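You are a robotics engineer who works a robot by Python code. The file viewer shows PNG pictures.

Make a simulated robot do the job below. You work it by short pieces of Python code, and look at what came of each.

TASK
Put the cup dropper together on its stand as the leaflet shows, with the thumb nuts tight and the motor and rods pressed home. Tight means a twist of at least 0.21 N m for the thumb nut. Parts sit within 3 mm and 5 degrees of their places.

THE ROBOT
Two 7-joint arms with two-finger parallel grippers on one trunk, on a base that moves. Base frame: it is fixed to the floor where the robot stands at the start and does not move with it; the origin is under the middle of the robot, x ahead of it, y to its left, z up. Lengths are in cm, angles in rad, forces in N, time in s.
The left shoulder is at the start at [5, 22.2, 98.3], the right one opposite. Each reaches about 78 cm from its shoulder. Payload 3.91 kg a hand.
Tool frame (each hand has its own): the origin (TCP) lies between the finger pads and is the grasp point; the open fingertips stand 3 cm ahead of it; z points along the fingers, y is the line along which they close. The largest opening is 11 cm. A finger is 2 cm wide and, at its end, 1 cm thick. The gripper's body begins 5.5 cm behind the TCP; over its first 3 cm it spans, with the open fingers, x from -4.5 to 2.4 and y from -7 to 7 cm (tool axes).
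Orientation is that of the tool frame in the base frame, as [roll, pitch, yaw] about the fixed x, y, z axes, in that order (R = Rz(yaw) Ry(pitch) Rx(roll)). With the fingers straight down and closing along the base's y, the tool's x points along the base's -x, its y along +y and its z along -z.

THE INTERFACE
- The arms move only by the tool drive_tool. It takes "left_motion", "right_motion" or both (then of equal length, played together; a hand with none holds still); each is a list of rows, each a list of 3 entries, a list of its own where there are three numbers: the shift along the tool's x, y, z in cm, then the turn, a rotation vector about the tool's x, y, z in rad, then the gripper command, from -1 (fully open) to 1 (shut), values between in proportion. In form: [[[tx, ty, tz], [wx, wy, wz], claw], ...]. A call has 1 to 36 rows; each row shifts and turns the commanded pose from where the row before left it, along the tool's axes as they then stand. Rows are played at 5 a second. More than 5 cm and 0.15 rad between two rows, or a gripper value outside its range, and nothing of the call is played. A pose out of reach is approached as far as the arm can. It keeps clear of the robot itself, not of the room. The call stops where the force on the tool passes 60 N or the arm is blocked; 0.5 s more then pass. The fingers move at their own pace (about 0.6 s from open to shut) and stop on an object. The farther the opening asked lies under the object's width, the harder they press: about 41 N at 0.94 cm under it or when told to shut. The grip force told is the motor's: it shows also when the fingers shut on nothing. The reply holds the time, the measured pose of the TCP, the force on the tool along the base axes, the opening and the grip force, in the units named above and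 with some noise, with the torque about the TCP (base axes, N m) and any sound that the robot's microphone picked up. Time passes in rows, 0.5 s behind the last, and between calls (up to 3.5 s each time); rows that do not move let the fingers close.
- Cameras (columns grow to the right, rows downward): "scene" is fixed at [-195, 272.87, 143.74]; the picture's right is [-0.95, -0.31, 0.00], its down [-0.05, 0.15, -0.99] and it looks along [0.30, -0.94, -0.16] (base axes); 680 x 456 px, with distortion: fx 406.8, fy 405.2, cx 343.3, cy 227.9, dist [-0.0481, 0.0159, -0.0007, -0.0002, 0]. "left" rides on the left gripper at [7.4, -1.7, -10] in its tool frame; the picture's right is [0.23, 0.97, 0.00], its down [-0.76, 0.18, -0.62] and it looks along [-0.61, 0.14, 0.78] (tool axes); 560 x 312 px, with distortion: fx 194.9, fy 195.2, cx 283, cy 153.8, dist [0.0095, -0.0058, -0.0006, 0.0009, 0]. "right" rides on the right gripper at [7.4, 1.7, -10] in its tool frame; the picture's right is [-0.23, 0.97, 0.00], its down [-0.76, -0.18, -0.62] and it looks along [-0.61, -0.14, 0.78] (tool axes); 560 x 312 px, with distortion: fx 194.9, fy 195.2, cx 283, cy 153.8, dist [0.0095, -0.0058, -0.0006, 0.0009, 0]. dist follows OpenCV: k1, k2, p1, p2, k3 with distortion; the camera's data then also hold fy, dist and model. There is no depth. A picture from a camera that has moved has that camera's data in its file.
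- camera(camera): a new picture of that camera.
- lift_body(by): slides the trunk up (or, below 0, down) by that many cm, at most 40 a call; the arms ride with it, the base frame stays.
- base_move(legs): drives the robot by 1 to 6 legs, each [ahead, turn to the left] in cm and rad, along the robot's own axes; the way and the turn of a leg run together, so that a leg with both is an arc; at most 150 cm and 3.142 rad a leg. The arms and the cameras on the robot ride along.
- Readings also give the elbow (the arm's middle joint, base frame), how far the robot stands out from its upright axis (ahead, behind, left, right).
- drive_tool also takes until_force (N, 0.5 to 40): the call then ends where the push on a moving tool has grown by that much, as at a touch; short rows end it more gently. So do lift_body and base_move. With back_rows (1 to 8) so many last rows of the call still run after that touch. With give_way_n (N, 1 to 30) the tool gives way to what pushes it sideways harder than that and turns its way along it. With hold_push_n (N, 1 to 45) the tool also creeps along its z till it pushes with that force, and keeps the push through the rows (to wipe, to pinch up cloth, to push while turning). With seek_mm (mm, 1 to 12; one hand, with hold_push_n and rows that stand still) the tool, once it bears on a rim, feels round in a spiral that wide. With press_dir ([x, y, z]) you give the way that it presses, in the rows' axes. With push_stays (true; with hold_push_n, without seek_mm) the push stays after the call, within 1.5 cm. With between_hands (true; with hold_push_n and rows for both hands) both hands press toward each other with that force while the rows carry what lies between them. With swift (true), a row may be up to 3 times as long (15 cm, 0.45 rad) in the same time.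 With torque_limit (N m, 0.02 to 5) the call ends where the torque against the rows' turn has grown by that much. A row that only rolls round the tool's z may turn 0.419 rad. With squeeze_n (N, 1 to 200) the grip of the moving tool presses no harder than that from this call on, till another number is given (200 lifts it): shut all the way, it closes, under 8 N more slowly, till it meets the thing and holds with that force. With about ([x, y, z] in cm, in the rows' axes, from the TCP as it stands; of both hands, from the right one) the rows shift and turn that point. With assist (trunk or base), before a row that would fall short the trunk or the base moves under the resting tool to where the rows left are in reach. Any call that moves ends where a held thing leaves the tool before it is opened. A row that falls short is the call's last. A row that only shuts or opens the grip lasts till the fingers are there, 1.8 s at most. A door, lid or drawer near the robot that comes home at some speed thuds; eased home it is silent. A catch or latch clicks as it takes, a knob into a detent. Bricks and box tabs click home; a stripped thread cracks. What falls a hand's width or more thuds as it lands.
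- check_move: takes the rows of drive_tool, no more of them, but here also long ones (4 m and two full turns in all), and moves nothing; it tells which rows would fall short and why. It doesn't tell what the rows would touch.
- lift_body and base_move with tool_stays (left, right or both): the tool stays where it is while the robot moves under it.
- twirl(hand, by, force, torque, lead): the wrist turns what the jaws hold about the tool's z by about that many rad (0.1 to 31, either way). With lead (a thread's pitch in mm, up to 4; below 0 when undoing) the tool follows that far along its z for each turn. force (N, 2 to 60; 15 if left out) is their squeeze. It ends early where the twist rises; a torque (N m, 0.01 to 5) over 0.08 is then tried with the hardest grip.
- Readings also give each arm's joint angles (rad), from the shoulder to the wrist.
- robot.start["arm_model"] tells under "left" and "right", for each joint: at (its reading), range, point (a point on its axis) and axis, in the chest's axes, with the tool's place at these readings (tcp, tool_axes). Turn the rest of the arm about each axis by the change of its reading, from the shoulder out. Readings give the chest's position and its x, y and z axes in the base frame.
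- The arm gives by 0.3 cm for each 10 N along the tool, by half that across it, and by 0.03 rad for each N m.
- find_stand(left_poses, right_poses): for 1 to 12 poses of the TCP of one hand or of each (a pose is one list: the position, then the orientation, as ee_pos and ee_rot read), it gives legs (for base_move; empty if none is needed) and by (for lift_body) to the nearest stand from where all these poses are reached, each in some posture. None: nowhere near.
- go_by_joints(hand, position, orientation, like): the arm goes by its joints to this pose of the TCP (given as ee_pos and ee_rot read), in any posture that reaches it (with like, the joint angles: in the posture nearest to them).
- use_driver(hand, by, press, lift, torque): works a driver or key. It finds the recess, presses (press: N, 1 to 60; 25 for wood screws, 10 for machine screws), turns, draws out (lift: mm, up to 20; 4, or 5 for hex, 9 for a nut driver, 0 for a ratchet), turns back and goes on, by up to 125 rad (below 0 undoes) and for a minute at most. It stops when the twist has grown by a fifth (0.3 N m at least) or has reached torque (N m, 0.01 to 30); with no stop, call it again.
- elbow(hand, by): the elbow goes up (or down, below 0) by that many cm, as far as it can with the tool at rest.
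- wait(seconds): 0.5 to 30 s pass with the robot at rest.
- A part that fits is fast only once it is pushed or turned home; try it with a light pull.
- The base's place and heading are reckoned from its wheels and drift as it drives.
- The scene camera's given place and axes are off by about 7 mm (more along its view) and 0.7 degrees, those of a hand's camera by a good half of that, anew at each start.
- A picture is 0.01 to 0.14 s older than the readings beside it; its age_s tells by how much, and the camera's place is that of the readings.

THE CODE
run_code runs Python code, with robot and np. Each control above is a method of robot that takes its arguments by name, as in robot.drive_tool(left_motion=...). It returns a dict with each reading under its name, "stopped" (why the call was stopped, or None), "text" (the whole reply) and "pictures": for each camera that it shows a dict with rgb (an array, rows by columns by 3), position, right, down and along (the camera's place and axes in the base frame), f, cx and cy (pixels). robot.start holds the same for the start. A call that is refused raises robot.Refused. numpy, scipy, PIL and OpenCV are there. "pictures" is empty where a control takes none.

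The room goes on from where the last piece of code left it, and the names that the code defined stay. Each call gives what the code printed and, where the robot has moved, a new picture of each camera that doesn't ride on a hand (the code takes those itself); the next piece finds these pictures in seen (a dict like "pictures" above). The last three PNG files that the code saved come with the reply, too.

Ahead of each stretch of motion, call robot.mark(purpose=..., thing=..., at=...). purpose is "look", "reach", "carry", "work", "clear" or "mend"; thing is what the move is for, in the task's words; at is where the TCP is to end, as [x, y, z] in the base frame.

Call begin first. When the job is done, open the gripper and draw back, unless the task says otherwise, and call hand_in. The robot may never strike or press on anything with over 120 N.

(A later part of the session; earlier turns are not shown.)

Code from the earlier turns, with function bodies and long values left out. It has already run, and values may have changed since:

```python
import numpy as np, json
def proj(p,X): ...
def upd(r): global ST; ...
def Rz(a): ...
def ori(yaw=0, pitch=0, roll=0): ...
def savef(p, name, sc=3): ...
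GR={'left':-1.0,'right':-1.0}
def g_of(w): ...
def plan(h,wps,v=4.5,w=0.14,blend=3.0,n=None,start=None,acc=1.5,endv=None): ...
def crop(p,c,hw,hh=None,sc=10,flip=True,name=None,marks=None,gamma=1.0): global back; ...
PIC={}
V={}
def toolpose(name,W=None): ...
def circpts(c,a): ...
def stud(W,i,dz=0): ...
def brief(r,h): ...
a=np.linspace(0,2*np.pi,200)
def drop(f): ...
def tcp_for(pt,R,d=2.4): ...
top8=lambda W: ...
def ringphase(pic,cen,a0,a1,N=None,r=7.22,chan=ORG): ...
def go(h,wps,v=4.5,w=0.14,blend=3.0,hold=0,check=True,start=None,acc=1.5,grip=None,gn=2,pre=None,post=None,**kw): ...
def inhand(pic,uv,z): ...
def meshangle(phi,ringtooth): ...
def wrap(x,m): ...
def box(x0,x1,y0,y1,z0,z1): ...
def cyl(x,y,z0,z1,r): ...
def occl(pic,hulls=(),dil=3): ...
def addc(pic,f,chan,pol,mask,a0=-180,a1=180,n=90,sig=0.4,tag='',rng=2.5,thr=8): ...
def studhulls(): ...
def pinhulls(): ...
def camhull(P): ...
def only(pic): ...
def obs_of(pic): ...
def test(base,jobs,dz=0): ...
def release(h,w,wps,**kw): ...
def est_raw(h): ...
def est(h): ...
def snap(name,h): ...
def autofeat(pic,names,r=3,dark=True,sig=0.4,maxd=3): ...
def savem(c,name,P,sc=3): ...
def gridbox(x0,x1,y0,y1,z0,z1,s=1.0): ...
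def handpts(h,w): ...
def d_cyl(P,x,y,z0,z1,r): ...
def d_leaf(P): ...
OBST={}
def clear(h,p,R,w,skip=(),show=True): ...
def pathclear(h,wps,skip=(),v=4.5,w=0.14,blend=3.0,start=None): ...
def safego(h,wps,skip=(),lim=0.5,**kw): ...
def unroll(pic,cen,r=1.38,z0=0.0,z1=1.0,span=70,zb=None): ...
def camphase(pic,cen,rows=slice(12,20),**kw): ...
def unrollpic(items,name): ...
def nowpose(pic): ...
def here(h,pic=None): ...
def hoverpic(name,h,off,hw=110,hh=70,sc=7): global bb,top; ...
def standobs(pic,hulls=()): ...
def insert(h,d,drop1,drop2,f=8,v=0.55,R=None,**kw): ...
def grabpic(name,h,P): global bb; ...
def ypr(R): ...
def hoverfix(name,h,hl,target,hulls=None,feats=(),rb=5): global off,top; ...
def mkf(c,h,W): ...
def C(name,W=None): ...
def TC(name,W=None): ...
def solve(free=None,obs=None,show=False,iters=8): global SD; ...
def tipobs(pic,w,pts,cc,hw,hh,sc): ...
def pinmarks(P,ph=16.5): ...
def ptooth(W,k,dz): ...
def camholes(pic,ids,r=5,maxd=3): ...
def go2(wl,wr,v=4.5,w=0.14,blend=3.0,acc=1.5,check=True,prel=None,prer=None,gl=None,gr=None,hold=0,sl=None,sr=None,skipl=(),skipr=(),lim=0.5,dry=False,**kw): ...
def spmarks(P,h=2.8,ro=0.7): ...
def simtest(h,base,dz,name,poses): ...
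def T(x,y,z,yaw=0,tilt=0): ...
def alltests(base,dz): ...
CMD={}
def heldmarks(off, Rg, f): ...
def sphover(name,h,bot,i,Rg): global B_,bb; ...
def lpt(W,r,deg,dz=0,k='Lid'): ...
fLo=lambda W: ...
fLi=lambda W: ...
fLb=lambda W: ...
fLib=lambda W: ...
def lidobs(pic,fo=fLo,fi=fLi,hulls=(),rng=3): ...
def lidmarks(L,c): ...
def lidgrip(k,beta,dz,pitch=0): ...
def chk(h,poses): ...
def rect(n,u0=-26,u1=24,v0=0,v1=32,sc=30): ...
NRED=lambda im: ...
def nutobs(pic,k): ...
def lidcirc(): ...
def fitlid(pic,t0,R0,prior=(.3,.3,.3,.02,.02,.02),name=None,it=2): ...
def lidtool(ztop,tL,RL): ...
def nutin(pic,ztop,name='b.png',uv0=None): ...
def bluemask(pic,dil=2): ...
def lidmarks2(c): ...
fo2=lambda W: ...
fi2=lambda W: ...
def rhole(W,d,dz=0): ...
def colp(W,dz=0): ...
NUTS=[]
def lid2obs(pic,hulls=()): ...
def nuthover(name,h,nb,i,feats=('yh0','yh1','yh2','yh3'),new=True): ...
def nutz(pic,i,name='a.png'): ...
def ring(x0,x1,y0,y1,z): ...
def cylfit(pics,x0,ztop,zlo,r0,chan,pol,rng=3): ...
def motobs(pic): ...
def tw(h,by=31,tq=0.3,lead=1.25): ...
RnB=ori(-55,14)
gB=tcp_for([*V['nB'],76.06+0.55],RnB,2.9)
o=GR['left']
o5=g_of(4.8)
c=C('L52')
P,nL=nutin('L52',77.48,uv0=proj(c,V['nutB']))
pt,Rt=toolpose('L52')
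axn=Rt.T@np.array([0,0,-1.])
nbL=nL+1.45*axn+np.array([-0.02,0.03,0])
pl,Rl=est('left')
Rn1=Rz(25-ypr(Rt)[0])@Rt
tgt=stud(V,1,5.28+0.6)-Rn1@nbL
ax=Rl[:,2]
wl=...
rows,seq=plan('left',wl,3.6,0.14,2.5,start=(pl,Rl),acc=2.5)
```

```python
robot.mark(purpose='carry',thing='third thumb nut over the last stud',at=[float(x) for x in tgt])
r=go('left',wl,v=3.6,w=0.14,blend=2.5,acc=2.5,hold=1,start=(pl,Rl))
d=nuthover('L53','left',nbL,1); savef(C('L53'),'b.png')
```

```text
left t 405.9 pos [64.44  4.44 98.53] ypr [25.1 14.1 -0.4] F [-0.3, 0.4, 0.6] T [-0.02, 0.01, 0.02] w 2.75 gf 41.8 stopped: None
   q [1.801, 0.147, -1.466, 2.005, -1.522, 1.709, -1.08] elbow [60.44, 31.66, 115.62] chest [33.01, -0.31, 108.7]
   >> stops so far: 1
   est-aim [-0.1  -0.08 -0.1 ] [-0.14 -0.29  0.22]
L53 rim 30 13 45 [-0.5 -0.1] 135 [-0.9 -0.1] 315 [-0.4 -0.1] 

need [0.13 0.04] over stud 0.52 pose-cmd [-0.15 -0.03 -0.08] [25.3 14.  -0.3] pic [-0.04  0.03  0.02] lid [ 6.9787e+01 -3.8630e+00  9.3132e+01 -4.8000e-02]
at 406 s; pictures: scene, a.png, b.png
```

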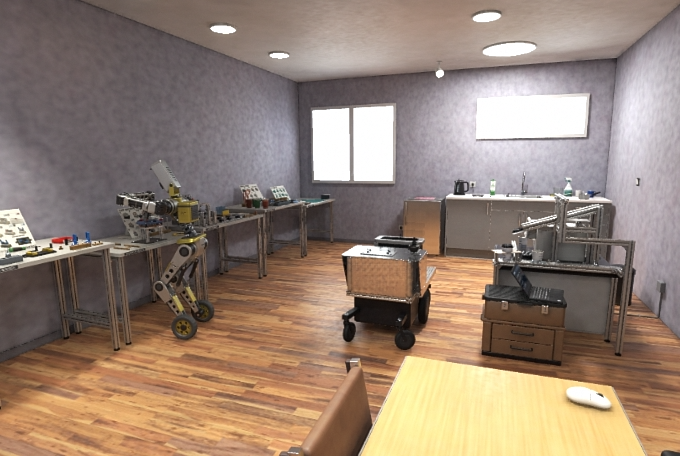

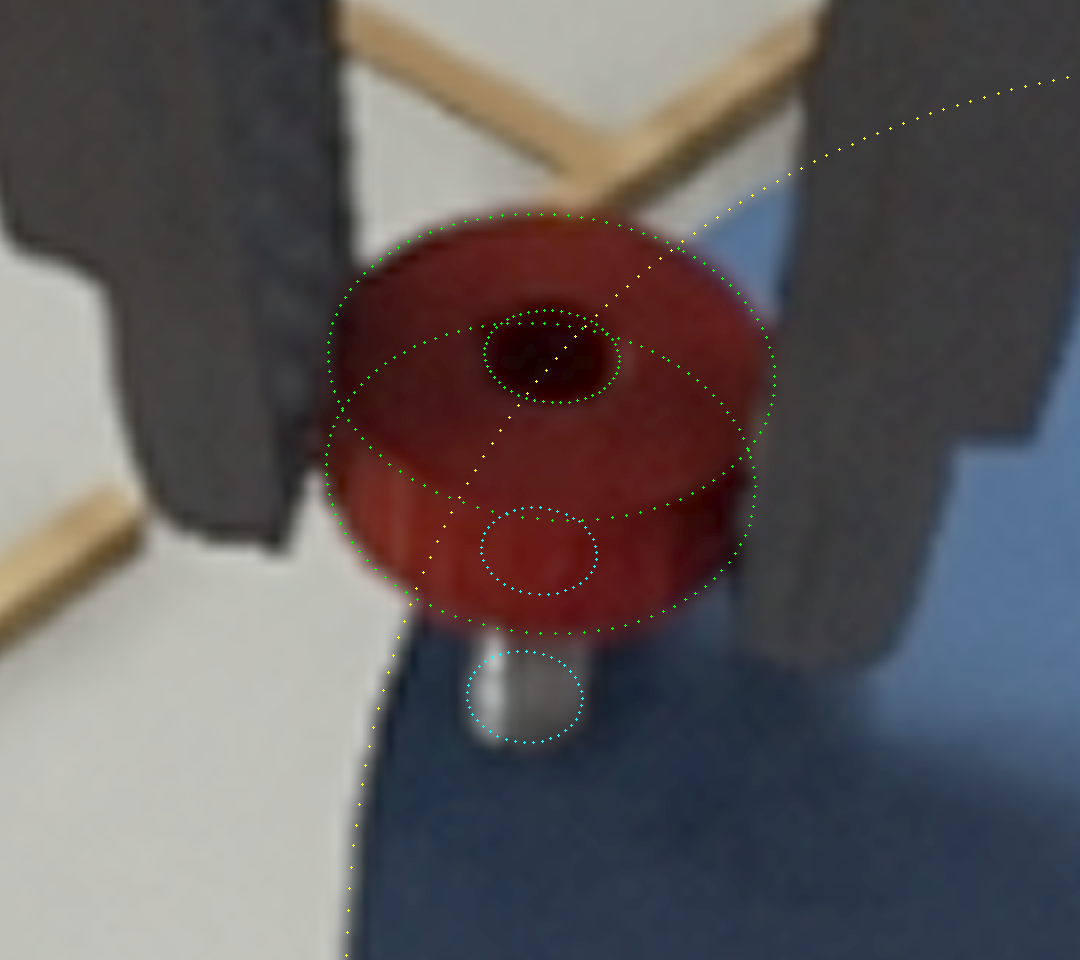

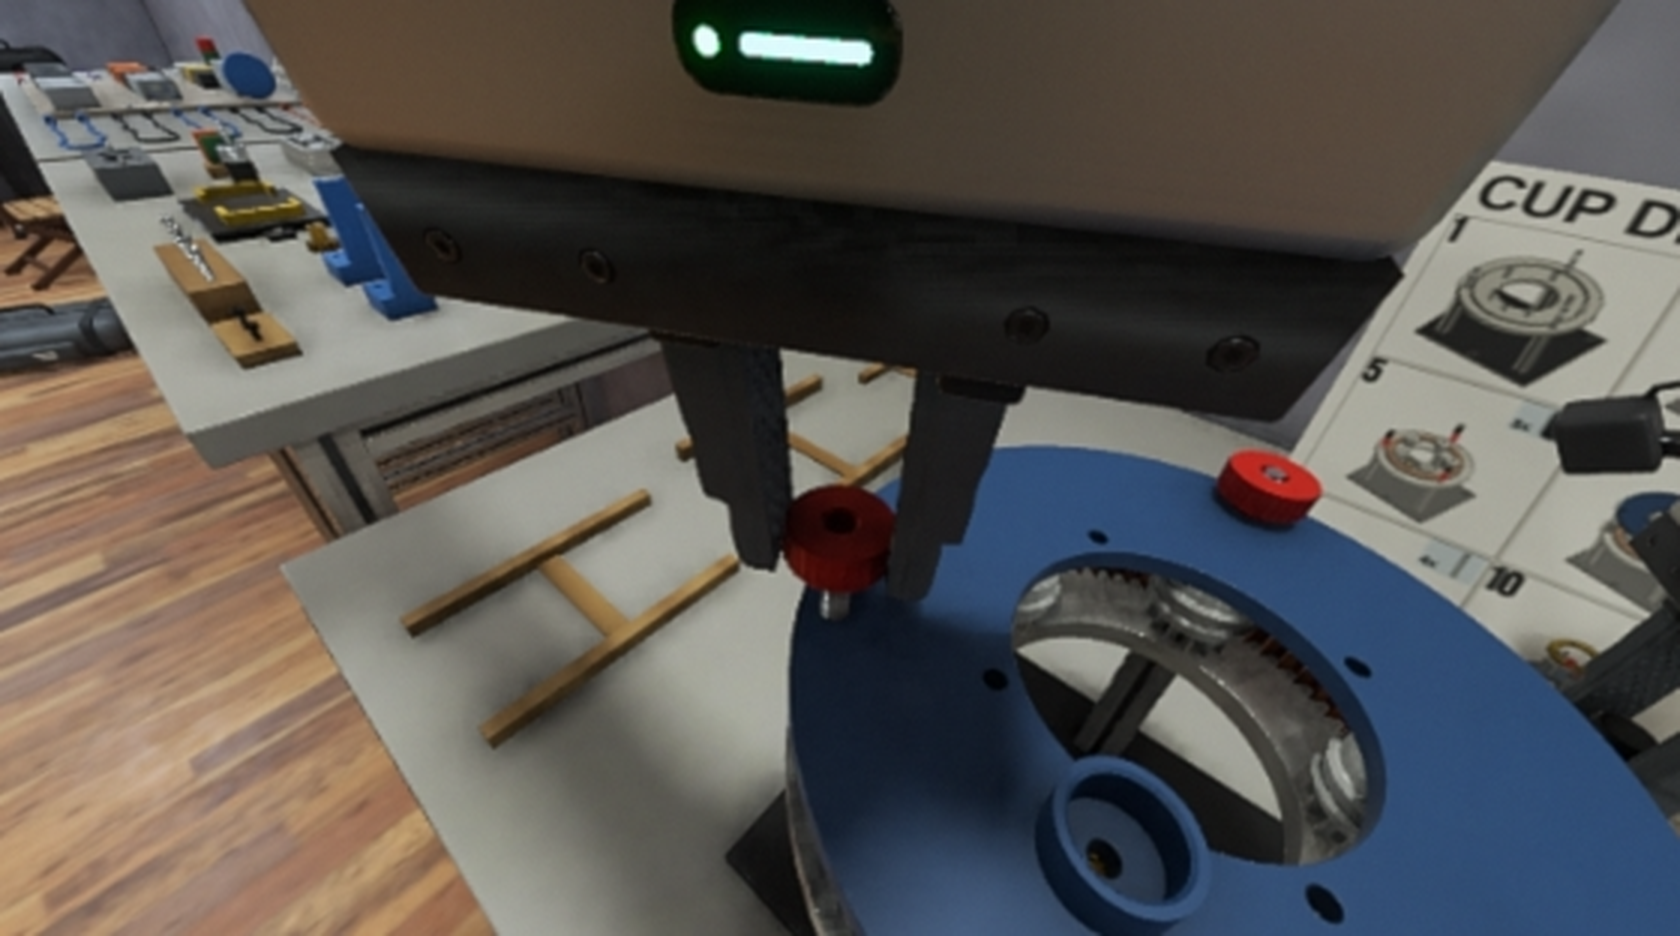

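```python
robot.mark(purpose='carry',thing='third thumb nut onto the last stud',at=[float(x) for x in est('left')[0]+[0.12,0.04,-1.6]])
r=insert('left',(0.12,0.04),0.3,2.0,f=7,v=0.33)
snap('L54','left'); pt,Rt=toolpose('L54'); B=pt+Rt@nbL; print('nut bottom rel stud top',np.round(B-stud(V,1,5.28),2))
c=C('L54'); crop(c,proj(c,B),45,40,sc=12,name='a.png',gamma=0.65)
```

```text
left t 408.0 pos [64.55  4.58 97.03] ypr [25.1 13.9 -0.4] F [-1.8, -0.8, -0.1] T [-0.04, 0.02, 0.02] w 2.75 gf 41.0 stopped: stopped in row 7 (left hand): the force on the tool changed by as much as was asked; the commanded pose now lies on the row's line, as far along as the tool got
   q [1.775, 0.147, -1.496, 2.014, -1.557, 1.688, -1.077] elbow [60.6, 31.45, 114.57] chest [32.99, -0.31, 108.69]
   >> stops so far: 1
   >> stopped in row 7 (left hand): the force on the tool changed by as much as was asked; the commanded pose now lies on the row's line, as far along as the tool got
   est-aim [0.01 0.06 0.55] [-0.04  0.13 -0.05]
nut bottom rel stud top [ 0.03  0.02 -0.95]
at 408 s; pictures: scene, a.png
```

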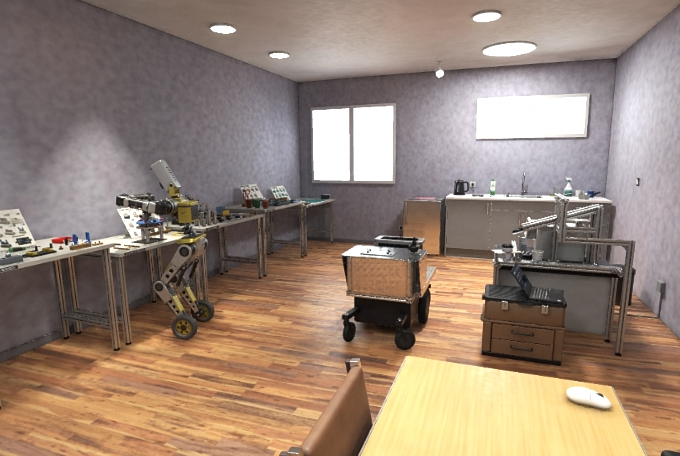

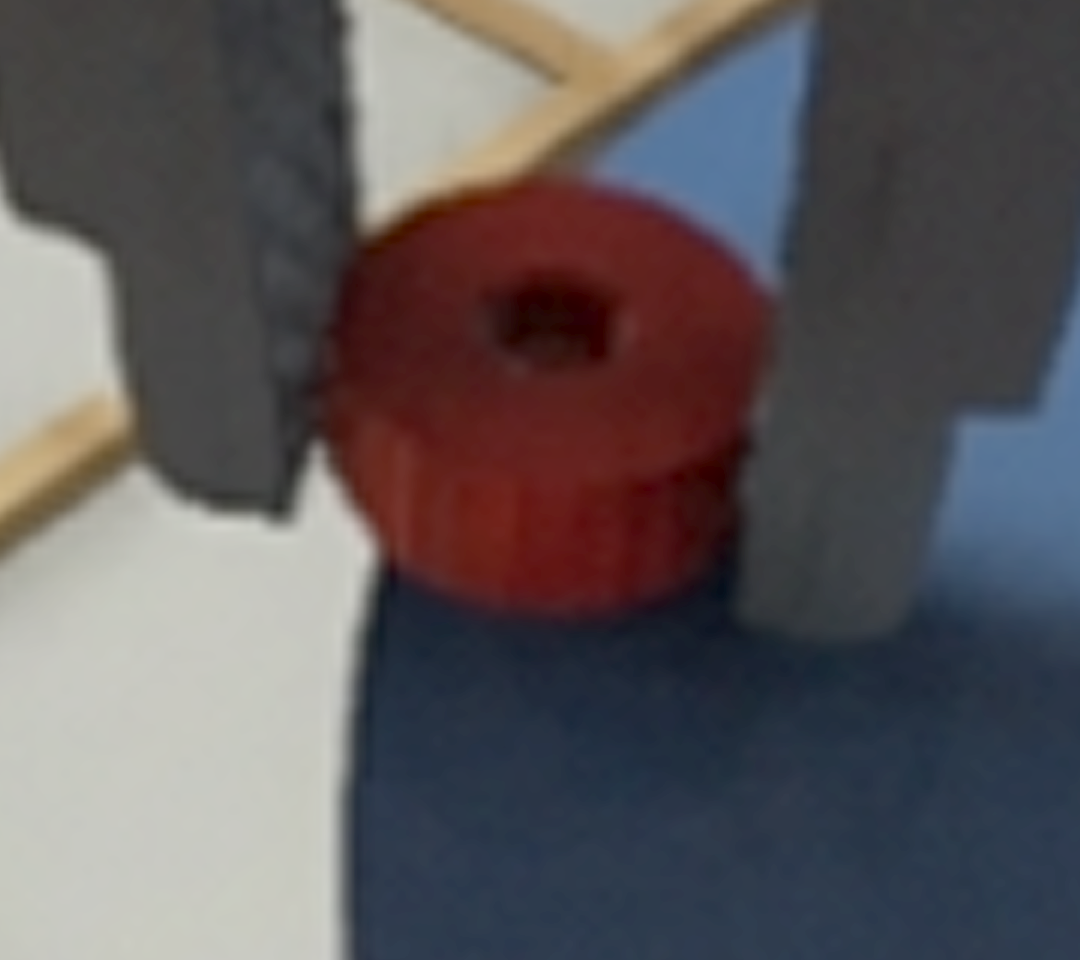

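```python
pl,Rl=est('left'); s=stud(V,1); o=g_of(4.1); GR['left']=o
rows,seq=plan('left',[(s+[0,0,7.6],ori(32,0),o)],1.0,0.13,0.1,start=(pl,Rl),acc=0.5)
rows=[[[0,0,0],[0,0,0],o]]*2+rows+[[[0,0,0],[0,0,-w_],o] for w_ in(0.25,0.4,0.4,0.4,0.3,0.12)]
print(len(rows),robot.check_move(left_motion=rows)['text'][:200])
robot.mark(purpose='work',thing='third thumb nut: screw down tight',at=[float(x) for x in stud(V,1,7.1)])
r=upd(robot.drive_tool(left_motion=rows)); brief(r,'left'); CMD['left']=None
snap('L55','left'); lid2obs('L55',[cyl(s[0],s[1],93,95.3,1.6)]); solve(); pt,Rt=toolpose('L55'); print(np.round(pt-s,2),np.round(ypr(Rt),1)); nutz('L55',1)
```

```text
11 every row is in reach
left t 410.8 pos [65.32  4.99 96.96] ypr [ 1.393e+02  0.000e+00 -1.000e-01] F [0.1, 0.3, 0.0] T [-0.03, 0.01, 0.03] w 4.12 gf 0.0 stopped: None
   q [1.805, 0.208, -1.55, 1.881, -1.33, 1.567, 0.731] elbow [59.78, 33.2, 115.52] chest [33.01, -0.3, 108.74]
   >> stops so far: 1
L55 rim 25 14 135 [-0.3  1. ] 225 [-0.5  1.5] 
[ 0.02 -0.02  7.54] [139.4   0.    0. ]
L55 nut top over lid 2.3 r 1.26 stud top over lid 1.55
at 411 s; pictures: scene, a.png
```

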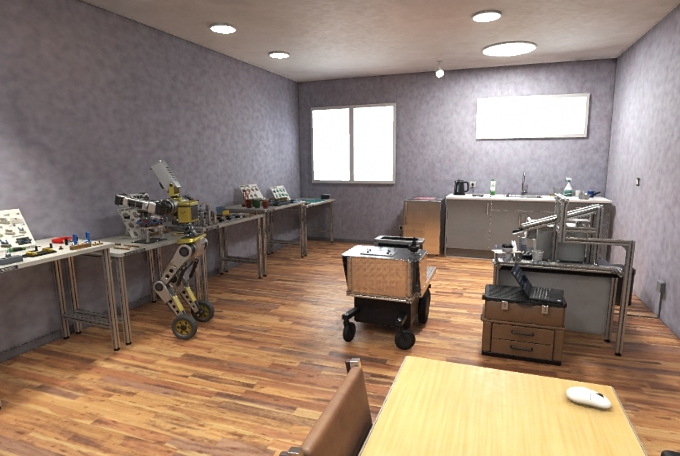

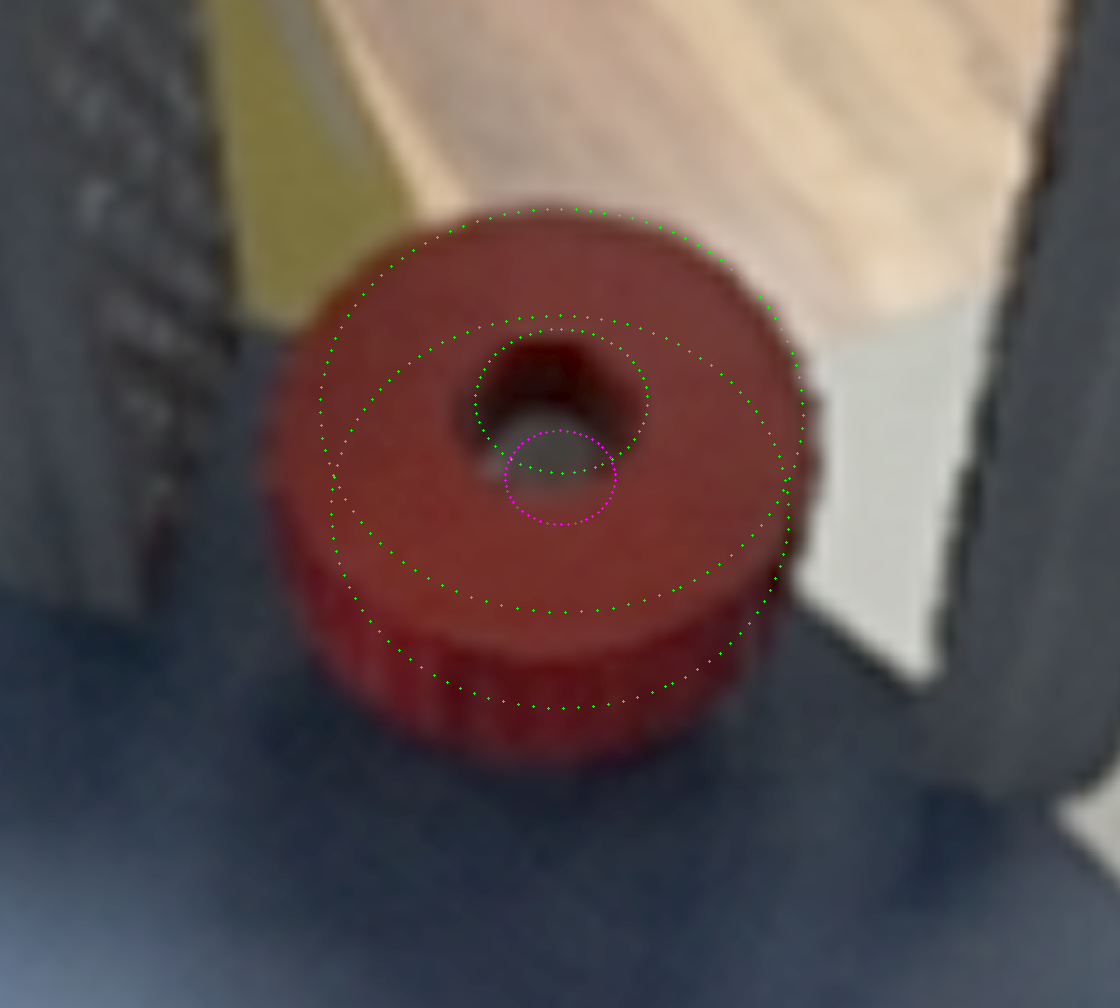

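```python
robot.mark(purpose='work',thing='third thumb nut: screw down tight',at=[float(x) for x in stud(V,1,7.0)])
r=tw('left')
s=stud(V,1); snap('L56','left'); pt,Rt=toolpose('L56'); print(np.round(pt-s,2),np.round(ypr(Rt),1)); lid2obs('L56',[cyl(s[0],s[1],93,95,1.6)]); solve(); nutz('L56',1)
```

```text
time: 470.8
left_ee_pos: [65.19, 4.88, 96.35]
left_ee_rot: [-3.126, 0.002, 2.239]
left_wrist_force: [0.2, -0.4, 0.0]
left_mean force: [0.07, -0.44, 0.1]
left_ft_torque: [0.01, -0.03, 0.05]
left_gripper_width: 4.39
left_grasp_force: 0.1
left_joint angles: [1.557, 0.182, -1.332, 1.883, -1.497, 1.789, -2.569]
left_elbow: [60.63, 32.7, 109.03]
robot x, y, heading: [32.98, -0.31, 0.233]
chest position: [33.01, -0.31, 108.75]
stops so far: 1
fingers rolled: 19.024
strokes: 7
[-0.08  0.03  7.01] [-51.6   0.1  -0.9]
L56 rim 10 13 
L56 nut top over lid 1.7 r 1.42 stud top over lid 1.55
at 471 s; pictures: scene, a.png
```

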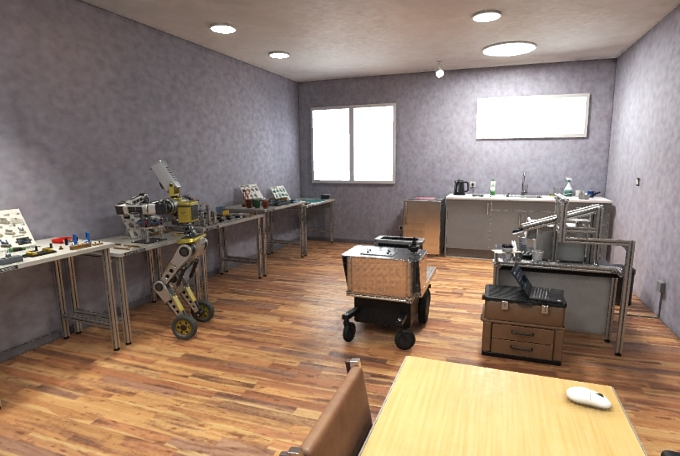

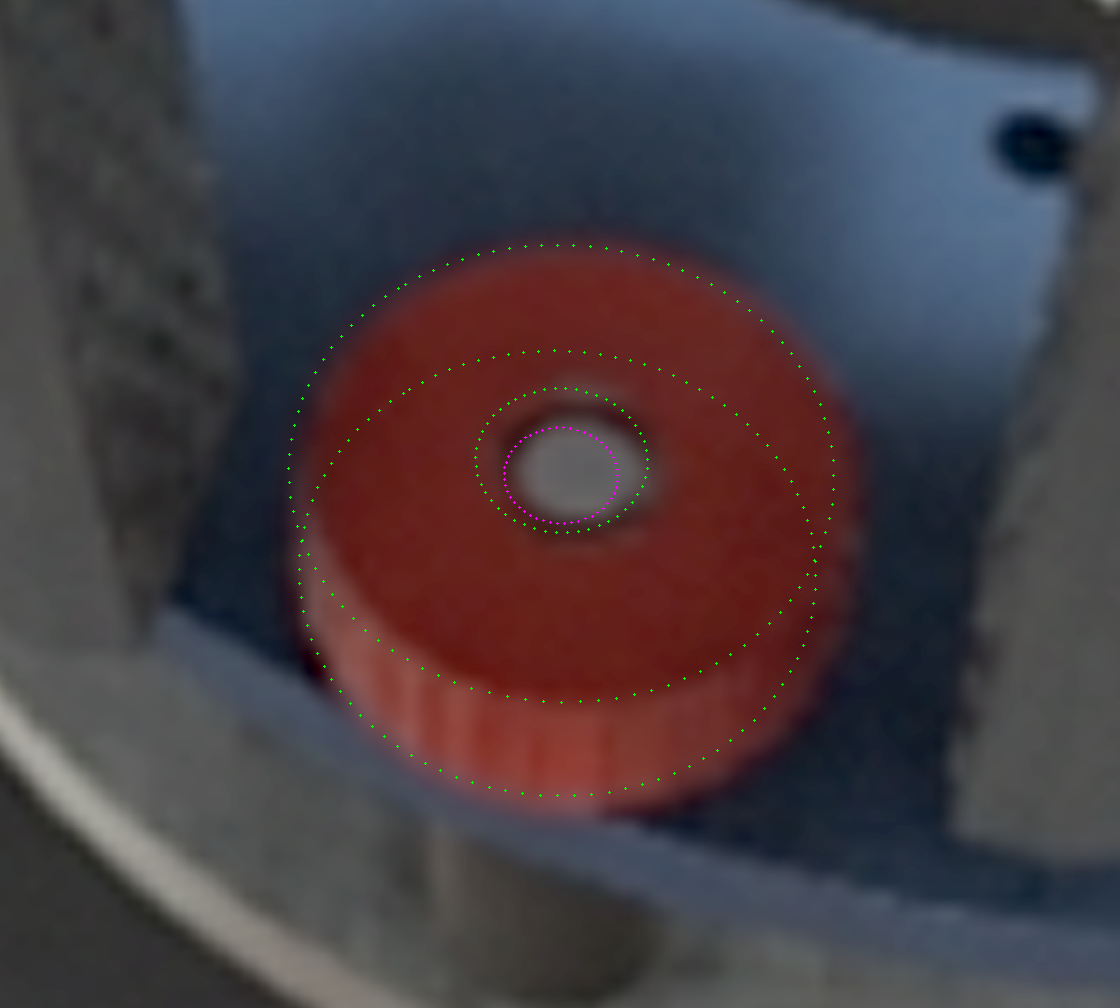

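```python
robot.mark(purpose='work',thing='third thumb nut: screw down tight',at=[float(x) for x in stud(V,1,6.9)])
r=tw('left',by=20,lead=0.6)
s=stud(V,1); snap('L57','left'); pt,Rt=toolpose('L57'); print(np.round(pt-s,2),np.round(ypr(Rt),1)); lid2obs('L57',[cyl(s[0],s[1],93,95,1.6)]); solve(); nutz('L57',1); savef(C('L57'),'b.png')
```

```text
time: 528.6
left_ee_pos: [65.23, 4.83, 96.23]
left_ee_rot: [-3.141, -0.011, -2.621]
left_wrist_force: [-0.2, -0.5, -0.1]
left_mean force: [0.04, 0.28, -0.16]
left_ft_torque: [0.01, 0.0, 0.02]
left_gripper_width: 4.29
left_grasp_force: 0.1
left_joint angles: [1.58, 0.185, -1.358, 1.883, -1.484, 1.768, -1.147]
left_elbow: [60.75, 32.7, 109.34]
robot x, y, heading: [32.98, -0.31, 0.233]
chest position: [33.01, -0.31, 108.75]
stops so far: 1
fingers rolled: 11.03
strokes: 6
stopped: the twist at the wrist rose to the torque asked for
[-0.08 -0.04  6.84] [29.9 -0.7  0. ]
L57 rim 18 12 45 [ 0.1 -0.5] 135 [ 0.1 -0.4] 315 [ 0.7 -0.2] 
L57 nut top over lid 1.41 r 1.43 stud top over lid 1.56
at 529 s; pictures: scene, a.png, b.png
```

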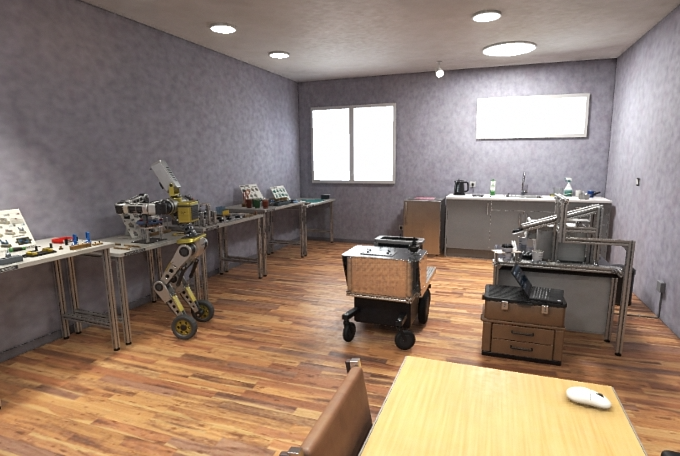

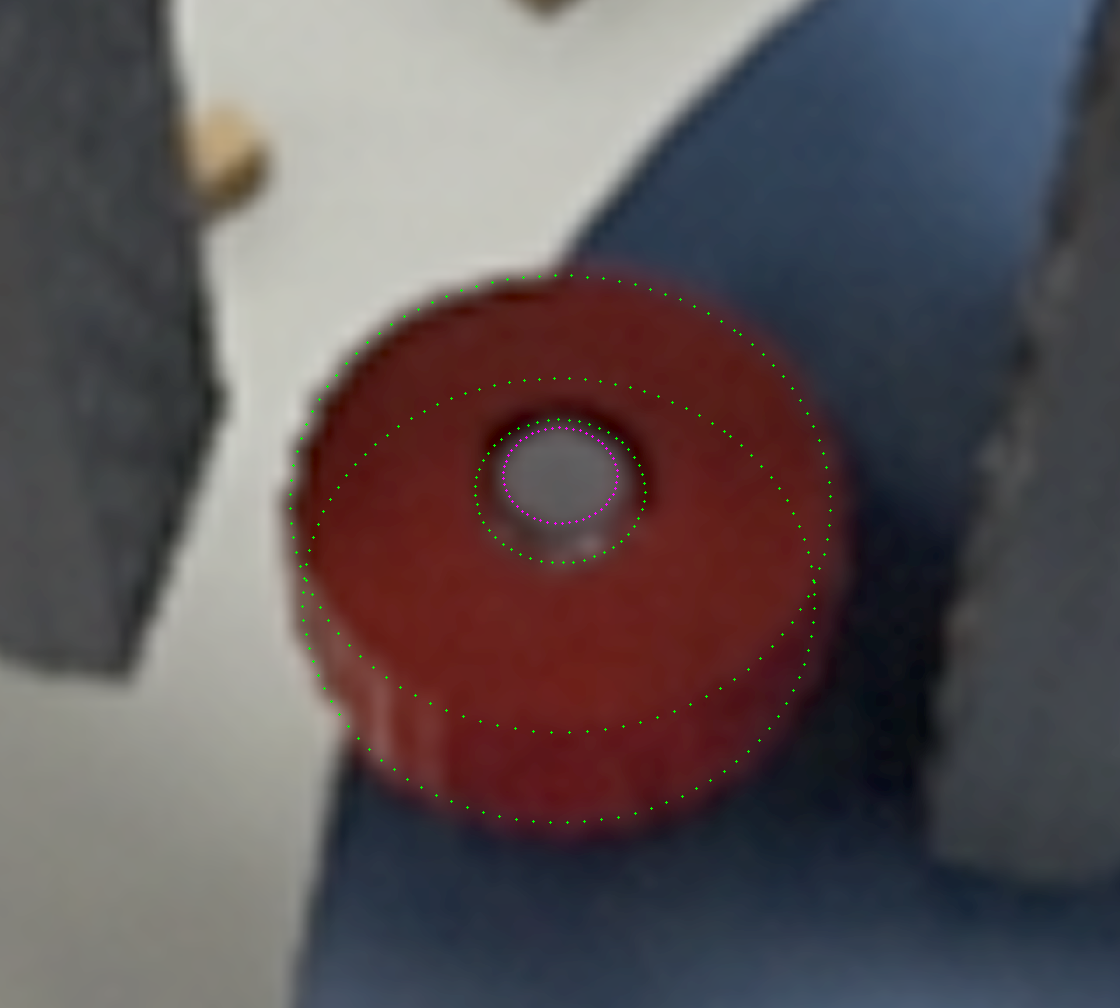

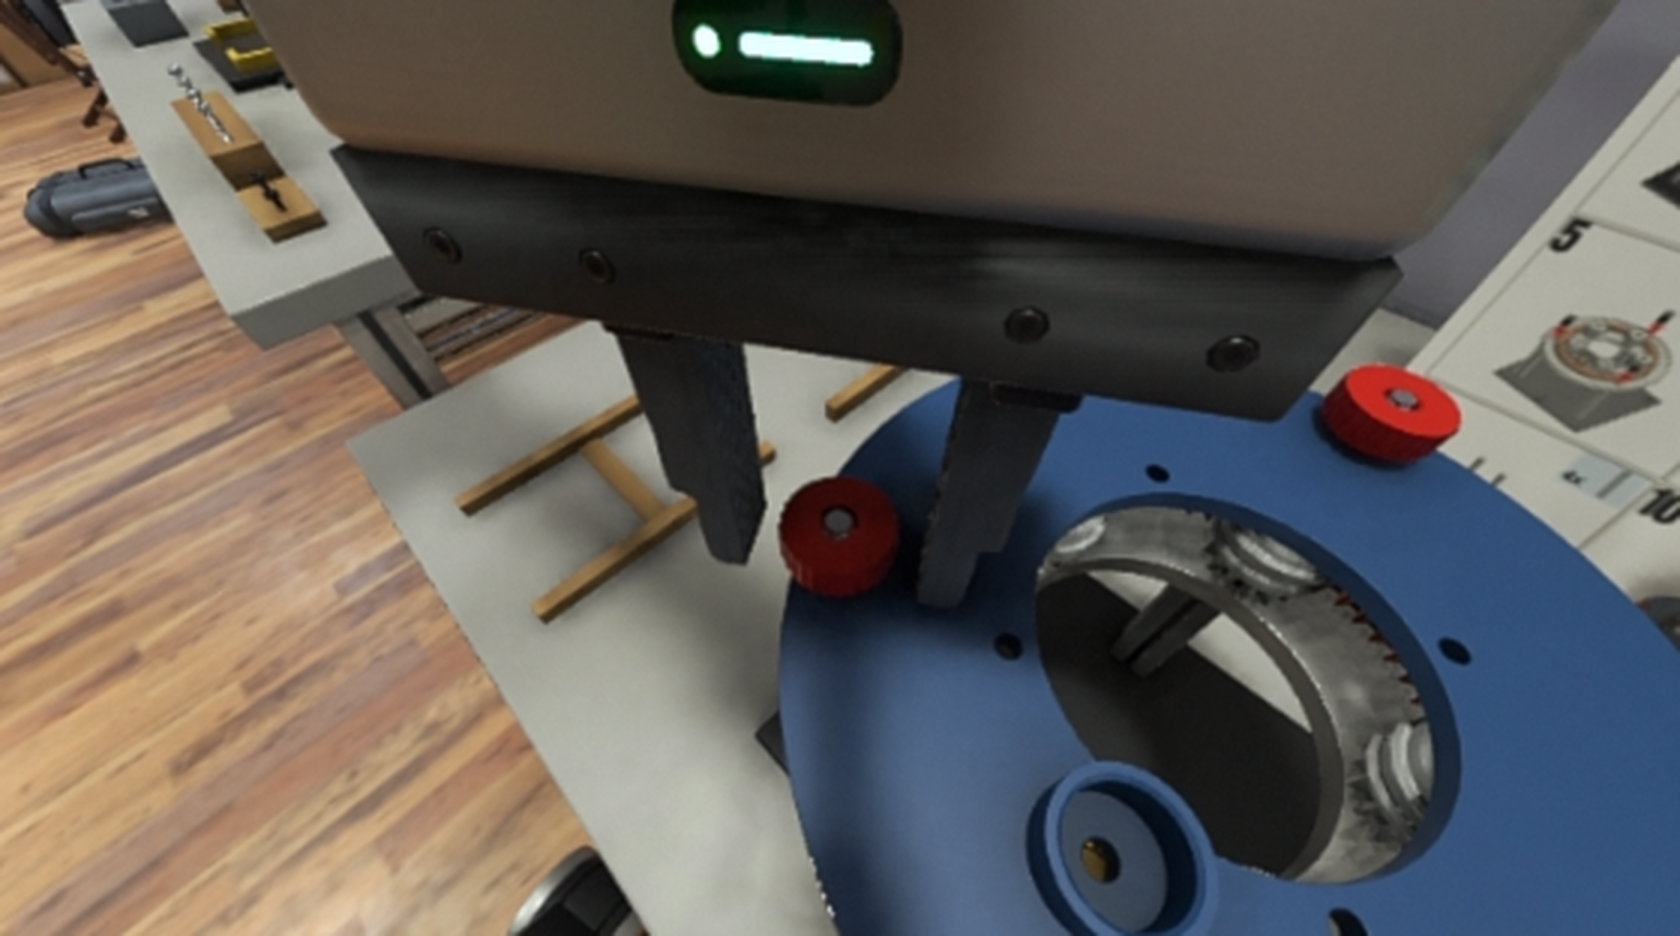

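```python
NUTS.append(1); s=stud(V,1); OBST['nut1']=(s[0],s[1],93,94.7,1.5)
tc=TC('L57'); PIC['L57']['w0']=PIC['L57']['w']; PIC['L57']['w']=10.9; mk_=occl('L57',dil=6); PIC['L57']['w']=PIC['L57']['w0']
TG=np.array([rhole(V,d,dz) for d in(45,135,225,315) for dz in(0,3)]+[colp(V,0),colp(V,4)]); TOP=np.array([rhole(V,d,dz) for d in(45,135,225,315) for dz in(11.5,14)])
HP=handpts('left',10.9)[::7]; best=[]
pl,Rl=est('left')
for yaw in range(-90,41,10):
  for pit in range(0,81,10):
    R=ori(yaw,pit); H=HP@R.T
    for x in range(54,82,3):
      for y in range(12,32,3):
        for z in range(90,114,3):
            p=np.array([x,y,z],float); Q=(np.vstack([TG,TOP])-p)@R; uv=proj(tc,Q)
            ok=(uv[:,0]>8)&(uv[:,0]<551)&(uv[:,1]>8)&(uv[:,1]<303); ok[ok]=~mk_[uv[ok,1].astype(int),uv[ok,0].astype(int)]
            if not ok[:10].all(): continue
            W=H+p; rr=np.hypot(W[:,0]-69.8,W[:,1]+3.85)
            if (rr[W[:,2]>100]<20).any() or (rr<13.5).any() or W[:,2].min()<81: continue
            cp=p+R@tc['position']; dist=np.linalg.norm(cp-[68,-3.8,94]); el=np.degrees(np.arcsin((cp[2]-93.1)/dist))
            if el<12: continue
            best.append((round(dist-1.0*ok[10:].sum()+0.04*abs(yaw-30)+0.04*pit,1),yaw,pit,x,y,z,int(ok[10:].sum()),round(dist,1),round(el),np.round(cp).tolist()))
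best.sort()
for b in best[:14]: print(b)
print([b for b in best if b[6]==8][:6])
```

```text
(np.float64(31.6), -40, 60, 54, 12, 102, 8, np.float64(34.4), 12, [43.0, 19.0, 100.0])
(np.float64(32.2), -40, 60, 54, 12, 105, 8, np.float64(35.0), 17, [43.0, 19.0, 103.0])
(np.float64(32.6), -50, 60, 57, 15, 102, 8, np.float64(35.0), 12, [48.0, 24.0, 100.0])
(np.float64(32.6), -40, 50, 54, 12, 105, 8, np.float64(35.8), 21, [43.0, 19.0, 106.0])
(np.float64(32.7), -50, 70, 57, 15, 105, 8, np.float64(34.7), 14, [48.0, 23.0, 101.0])
(np.float64(32.9), 0, 50, 54, 18, 102, 5, np.float64(34.7), 16, [41.0, 16.0, 103.0])
(np.float64(33.0), 10, 20, 54, 18, 105, 4, np.float64(35.4), 32, [44.0, 15.0, 112.0])
(np.float64(33.1), 10, 30, 54, 18, 105, 4, np.float64(35.1), 29, [43.0, 14.0, 110.0])
(np.float64(33.2), -50, 60, 57, 15, 105, 8, np.float64(35.6), 17, [48.0, 24.0, 103.0])
(np.float64(33.2), -40, 60, 54, 12, 108, 8, np.float64(36.0), 22, [43.0, 19.0, 106.0])
(np.float64(33.6), -50, 50, 57, 15, 105, 8, np.float64(36.4), 20, [47.0, 24.0, 106.0])
(np.float64(33.7), -50, 50, 57, 15, 102, 7, np.float64(35.5), 16, [47.0, 24.0, 103.0])
(np.float64(33.7), -40, 50, 54, 12, 102, 6, np.float64(34.9), 16, [43.0, 19.0, 103.0])
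(np.float64(33.7), -40, 50, 54, 12, 108, 8, np.float64(36.9), 25, [43.0, 19.0, 109.0])
[(np.float64(31.6), -40, 60, 54, 12, 102, 8, np.float64(34.4), 12, [43.0, 19.0, 100.0]), (np.float64(32.2), -40, 60, 54, 12, 105, 8, np.float64(35.0), 17, [43.0, 19.0, 103.0]), (np.float64(32.6), -50, 60, 57, 15, 102, 8, np.float64(35.0), 12, [48.0, 24.0, 100.0]), (np.float64(32.6), -40, 50, 54, 12, 105, 8, np.float64(35.8), 21, [43.0, 19.0, 106.0]), (np.float64(32.7), -50, 70, 57, 15, 105, 8, np.float64(34.7), 14, [48.0, 23.0, 101.0]), (np.float64(33.2), -50, 60, 57, 15, 105, 8, np.float64(35.6), 17, [48.0, 24.0, 103.0])]
at 529 s; pictures: none, as the robot has not moved
```

```python
for b in [b for b in best if b[6]==8 and b[1]<=-50][:14]:
    R=ori(b[1],b[2]); p=np.array(b[3:6],float); print(b[1:6],b[7:],chk('left',[(pl+[0,0,3.5],Rl),(p,R)])[:140])
snap('R51','right'); motobs('R51'); solve(); c=C('R51'); pt,Rt=toolpose('R51'); print(np.round(Rt.T@(np.array([*V['mot'],V['zmot'][0]])-pt),2),np.round(ypr(Rt),2),np.round(V['pic_R51'],3))
crop(c,proj(c,[*V['mot'],82]),50,45,sc=11,name='a.png',gamma=0.6,marks=[proj(c,np.vstack([circpts([*V['mot'],z,V['rmot'][0]],a[::4]) for z in(V['zmot'][0],81,78.85)]))])
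c=C('R36'); crop(c,proj(c,[*V['mot'],81.5]),60,52,sc=9,name='b.png',gamma=0.7,marks=[proj(c,np.vstack([circpts([*V['mot'],z,r_],a[::4]) for z,r_ in((V['zmot'][0],1.02),(81,1.02),(81,1.1),(78.85,1.1))]))])
```

```text
(-50, 60, 57, 15, 102) (np.float64(35.0), 12, [48.0, 24.0, 100.0]) left hand would fall short: row 2 (row 2: joint 4 at its end (1 is at the shoulder); short by 6.3 cm and 0.785 rad; the last pose is in reac
(-50, 70, 57, 15, 105) (np.float64(34.7), 14, [48.0, 23.0, 101.0]) left hand would fall short: row 2 (row 2: joint 4 at its end (1 is at the shoulder); short by 7.2 cm and 0.908 rad; the last pose is in reac
(-50, 60, 57, 15, 105) (np.float64(35.6), 17, [48.0, 24.0, 103.0]) left hand would fall short: row 2 (row 2: joint 4 at its end (1 is at the shoulder); short by 6.3 cm and 0.75 rad; the last pose is in reach
(-50, 50, 57, 15, 105) (np.float64(36.4), 20, [47.0, 24.0, 106.0]) left hand would fall short: row 2 (row 2: joint 4 at its end (1 is at the shoulder); short by 5.0 cm and 0.559 rad; the last pose is in reac
(-70, 70, 63, 18, 105) (np.float64(35.3), 13, [57.0, 29.0, 101.0]) left hand would fall short: row 2 (row 2: joint 7 at its end (1 is at the shoulder); short by 2.5 cm and 0.367 rad; another posture of the a
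(-50, 60, 57, 15, 108) (np.float64(36.5), 21, [48.0, 24.0, 106.0]) left hand would fall short: row 2 (row 2: joint 4 at its end (1 is at the shoulder); short by 6.4 cm and 0.681 rad; the last pose is in reac
(-60, 50, 57, 15, 105) (np.float64(36.6), 20, [49.0, 25.0, 106.0]) left hand would fall short: row 2 (row 2: joint 4 at its end (1 is at the shoulder); short by 4.7 cm and 0.559 rad; the last pose is in reac
(-60, 70, 60, 18, 105) (np.float64(36.1), 13, [52.0, 28.0, 101.0]) left hand would fall short: row 2 (row 2: joint 4 at its end (1 is at the shoulder); short by 7.0 cm and 0.873 rad; the last pose is in reac
(-50, 70, 54, 15, 105) (np.float64(36.5), 13, [45.0, 23.0, 101.0]) left hand would fall short: row 2 (row 2: joint 4 at its end (1 is at the shoulder); short by 8.9 cm and 0.977 rad; the last pose is in reac
(-50, 50, 57, 15, 108) (np.float64(37.4), 25, [47.0, 24.0, 109.0]) left hand would fall short: row 2 (row 2: joint 4 at its end (1 is at the shoulder); short by 4.6 cm and 0.471 rad; the last pose is in reac
(-70, 60, 63, 18, 105) (np.float64(36.3), 17, [57.0, 30.0, 103.0]) left hand would fall short: row 2 (row 2: joint 7 at its end (1 is at the shoulder); short by 2.0 cm and 0.279 rad; another posture of the a
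(-50, 40, 57, 15, 108) (np.float64(38.1), 28, [48.0, 24.0, 111.0]) left hand would fall short: row 2 (row 2: joint 4 at its end (1 is at the shoulder); short by 0.7 cm and 0.07 rad; the last pose is in reach
(-80, 50, 66, 18, 105) (np.float64(36.6), 20, [62.0, 30.0, 106.0]) left hand would fall short: row 2 (row 2: joint 7 at its end (1 is at the shoulder); short by 2.9 cm and 0.419 rad; another posture of the a
(-70, 50, 63, 18, 105) (np.float64(37.0), 20, [57.0, 30.0, 106.0]) left hand would fall short: row 2 (row 2: joint 7 at its end (1 is at the shoulder); short by 1.6 cm and 0.209 rad; another posture of the a
R51 14 13 | [0.08 0.04 0.62] [-8.014e+01  5.000e-02 -3.200e-01] [-0.034 -0.003  0.008  0.     0.     0.   ]
at 529 s; pictures: scene, a.png, b.png
```

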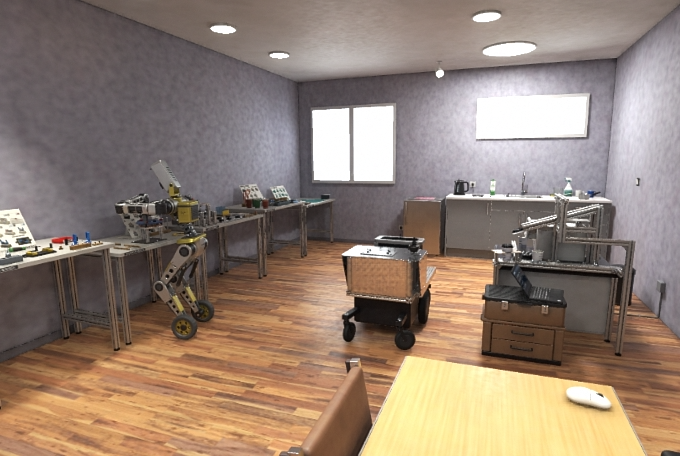

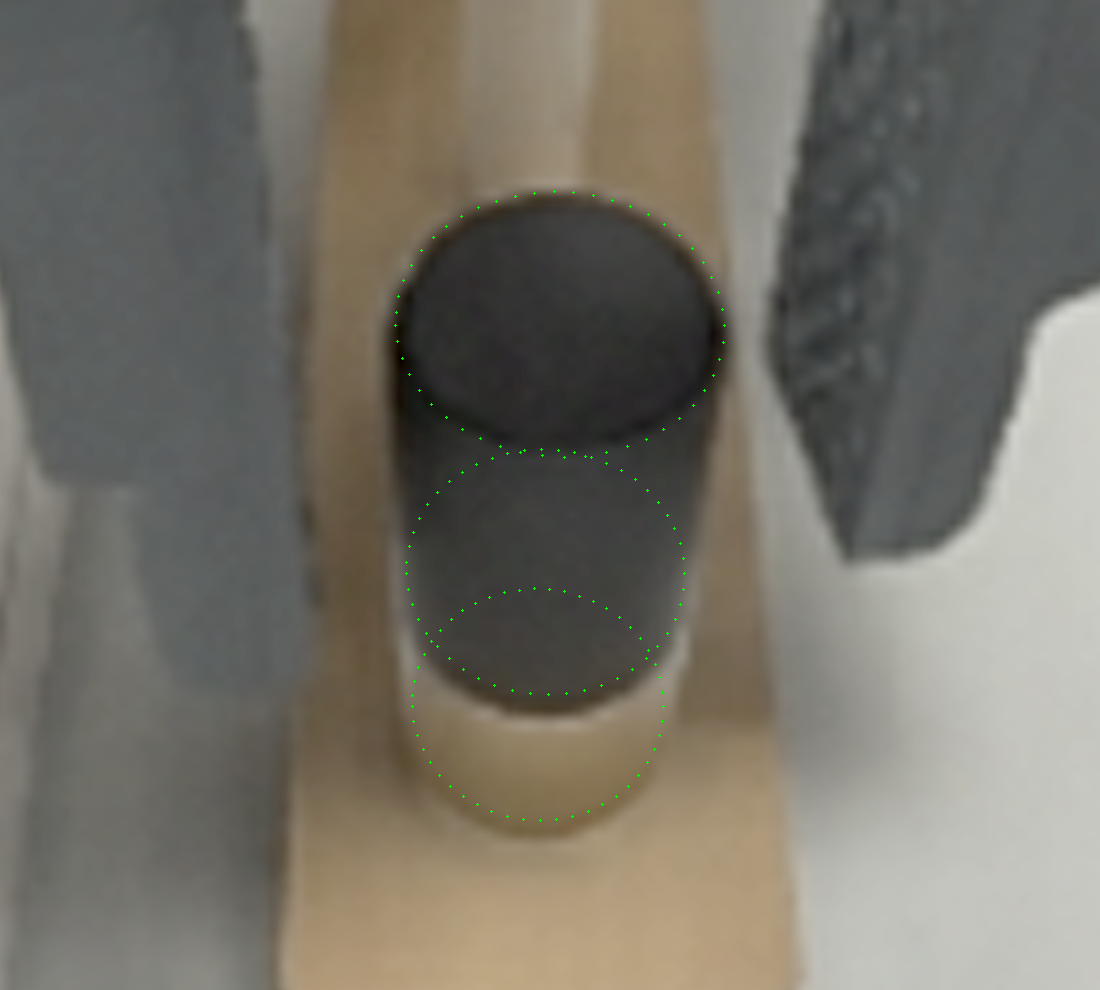

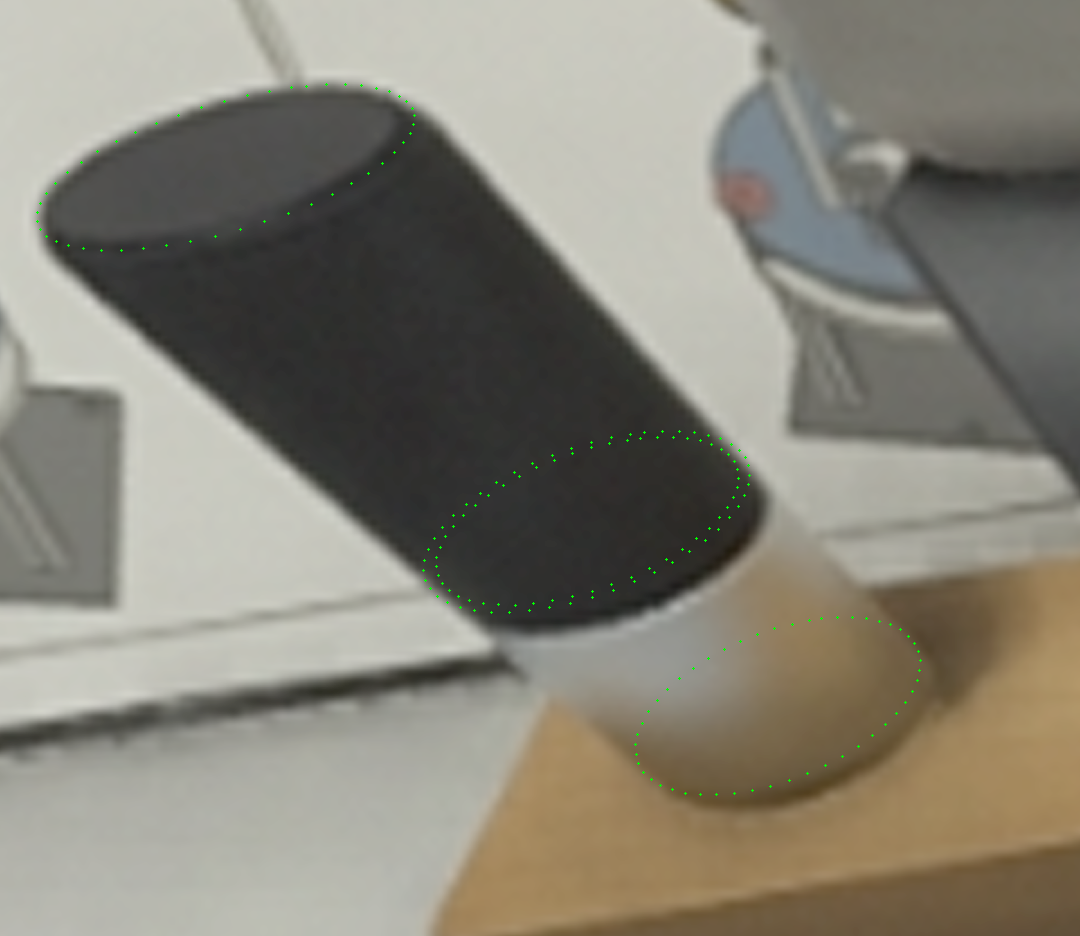

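```python
sh=np.array([32.7,22.5,108.7]); n=0; tried=0
for b in best:
    R=ori(b[1],b[2]); p=np.array(b[3:6],float)
    if np.linalg.norm(p-24*R[:,2]-sh)<25 or b[1]<-60: continue
    tried+=1; t=chk('left',[(pl+[0,0,3.5],Rl),(p,R)])
    if t=='ok': print(b[1:7],b[7:]); n+=1
    if n>=16 or tried>80: break
print(tried)
```

```text
(10, 20, 54, 18, 111, 6) (np.float64(38.8), 40, [44.0, 15.0, 118.0])
(10, 20, 54, 18, 108, 4) (np.float64(37.1), 36, [44.0, 15.0, 115.0])
(-10, 30, 60, 21, 108, 5) (np.float64(37.4), 32, [48.0, 21.0, 113.0])
(-10, 20, 60, 24, 105, 5) (np.float64(38.4), 30, [49.0, 24.0, 112.0])
(-20, 20, 66, 24, 105, 4) (np.float64(37.2), 31, [55.0, 26.0, 112.0])
(0, 30, 54, 18, 111, 6) (np.float64(39.6), 35, [42.0, 16.0, 116.0])
(-30, 40, 69, 24, 102, 4) (np.float64(36.1), 19, [57.0, 29.0, 105.0])
(-30, 40, 69, 24, 105, 5) (np.float64(37.1), 24, [57.0, 29.0, 108.0])
(-50, 30, 54, 12, 111, 8) (np.float64(39.8), 35, [45.0, 20.0, 116.0])
(-20, 30, 66, 24, 105, 4) (np.float64(37.0), 27, [54.0, 27.0, 110.0])
(0, 20, 57, 21, 108, 4) (np.float64(38.2), 35, [46.0, 19.0, 115.0])
(-50, 40, 57, 15, 111, 8) (np.float64(39.5), 32, [48.0, 24.0, 114.0])
(10, 0, 57, 21, 111, 4) (np.float64(39.5), 46, [50.0, 18.0, 121.0])
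(10, 10, 57, 21, 111, 4) (np.float64(39.1), 43, [48.0, 18.0, 120.0])
(-60, 50, 60, 18, 108, 8) (np.float64(38.8), 24, [52.0, 28.0, 109.0])
(-40, 50, 72, 24, 102, 5) (np.float64(36.6), 15, [61.0, 31.0, 103.0])
16
at 529 s; pictures: scene
```

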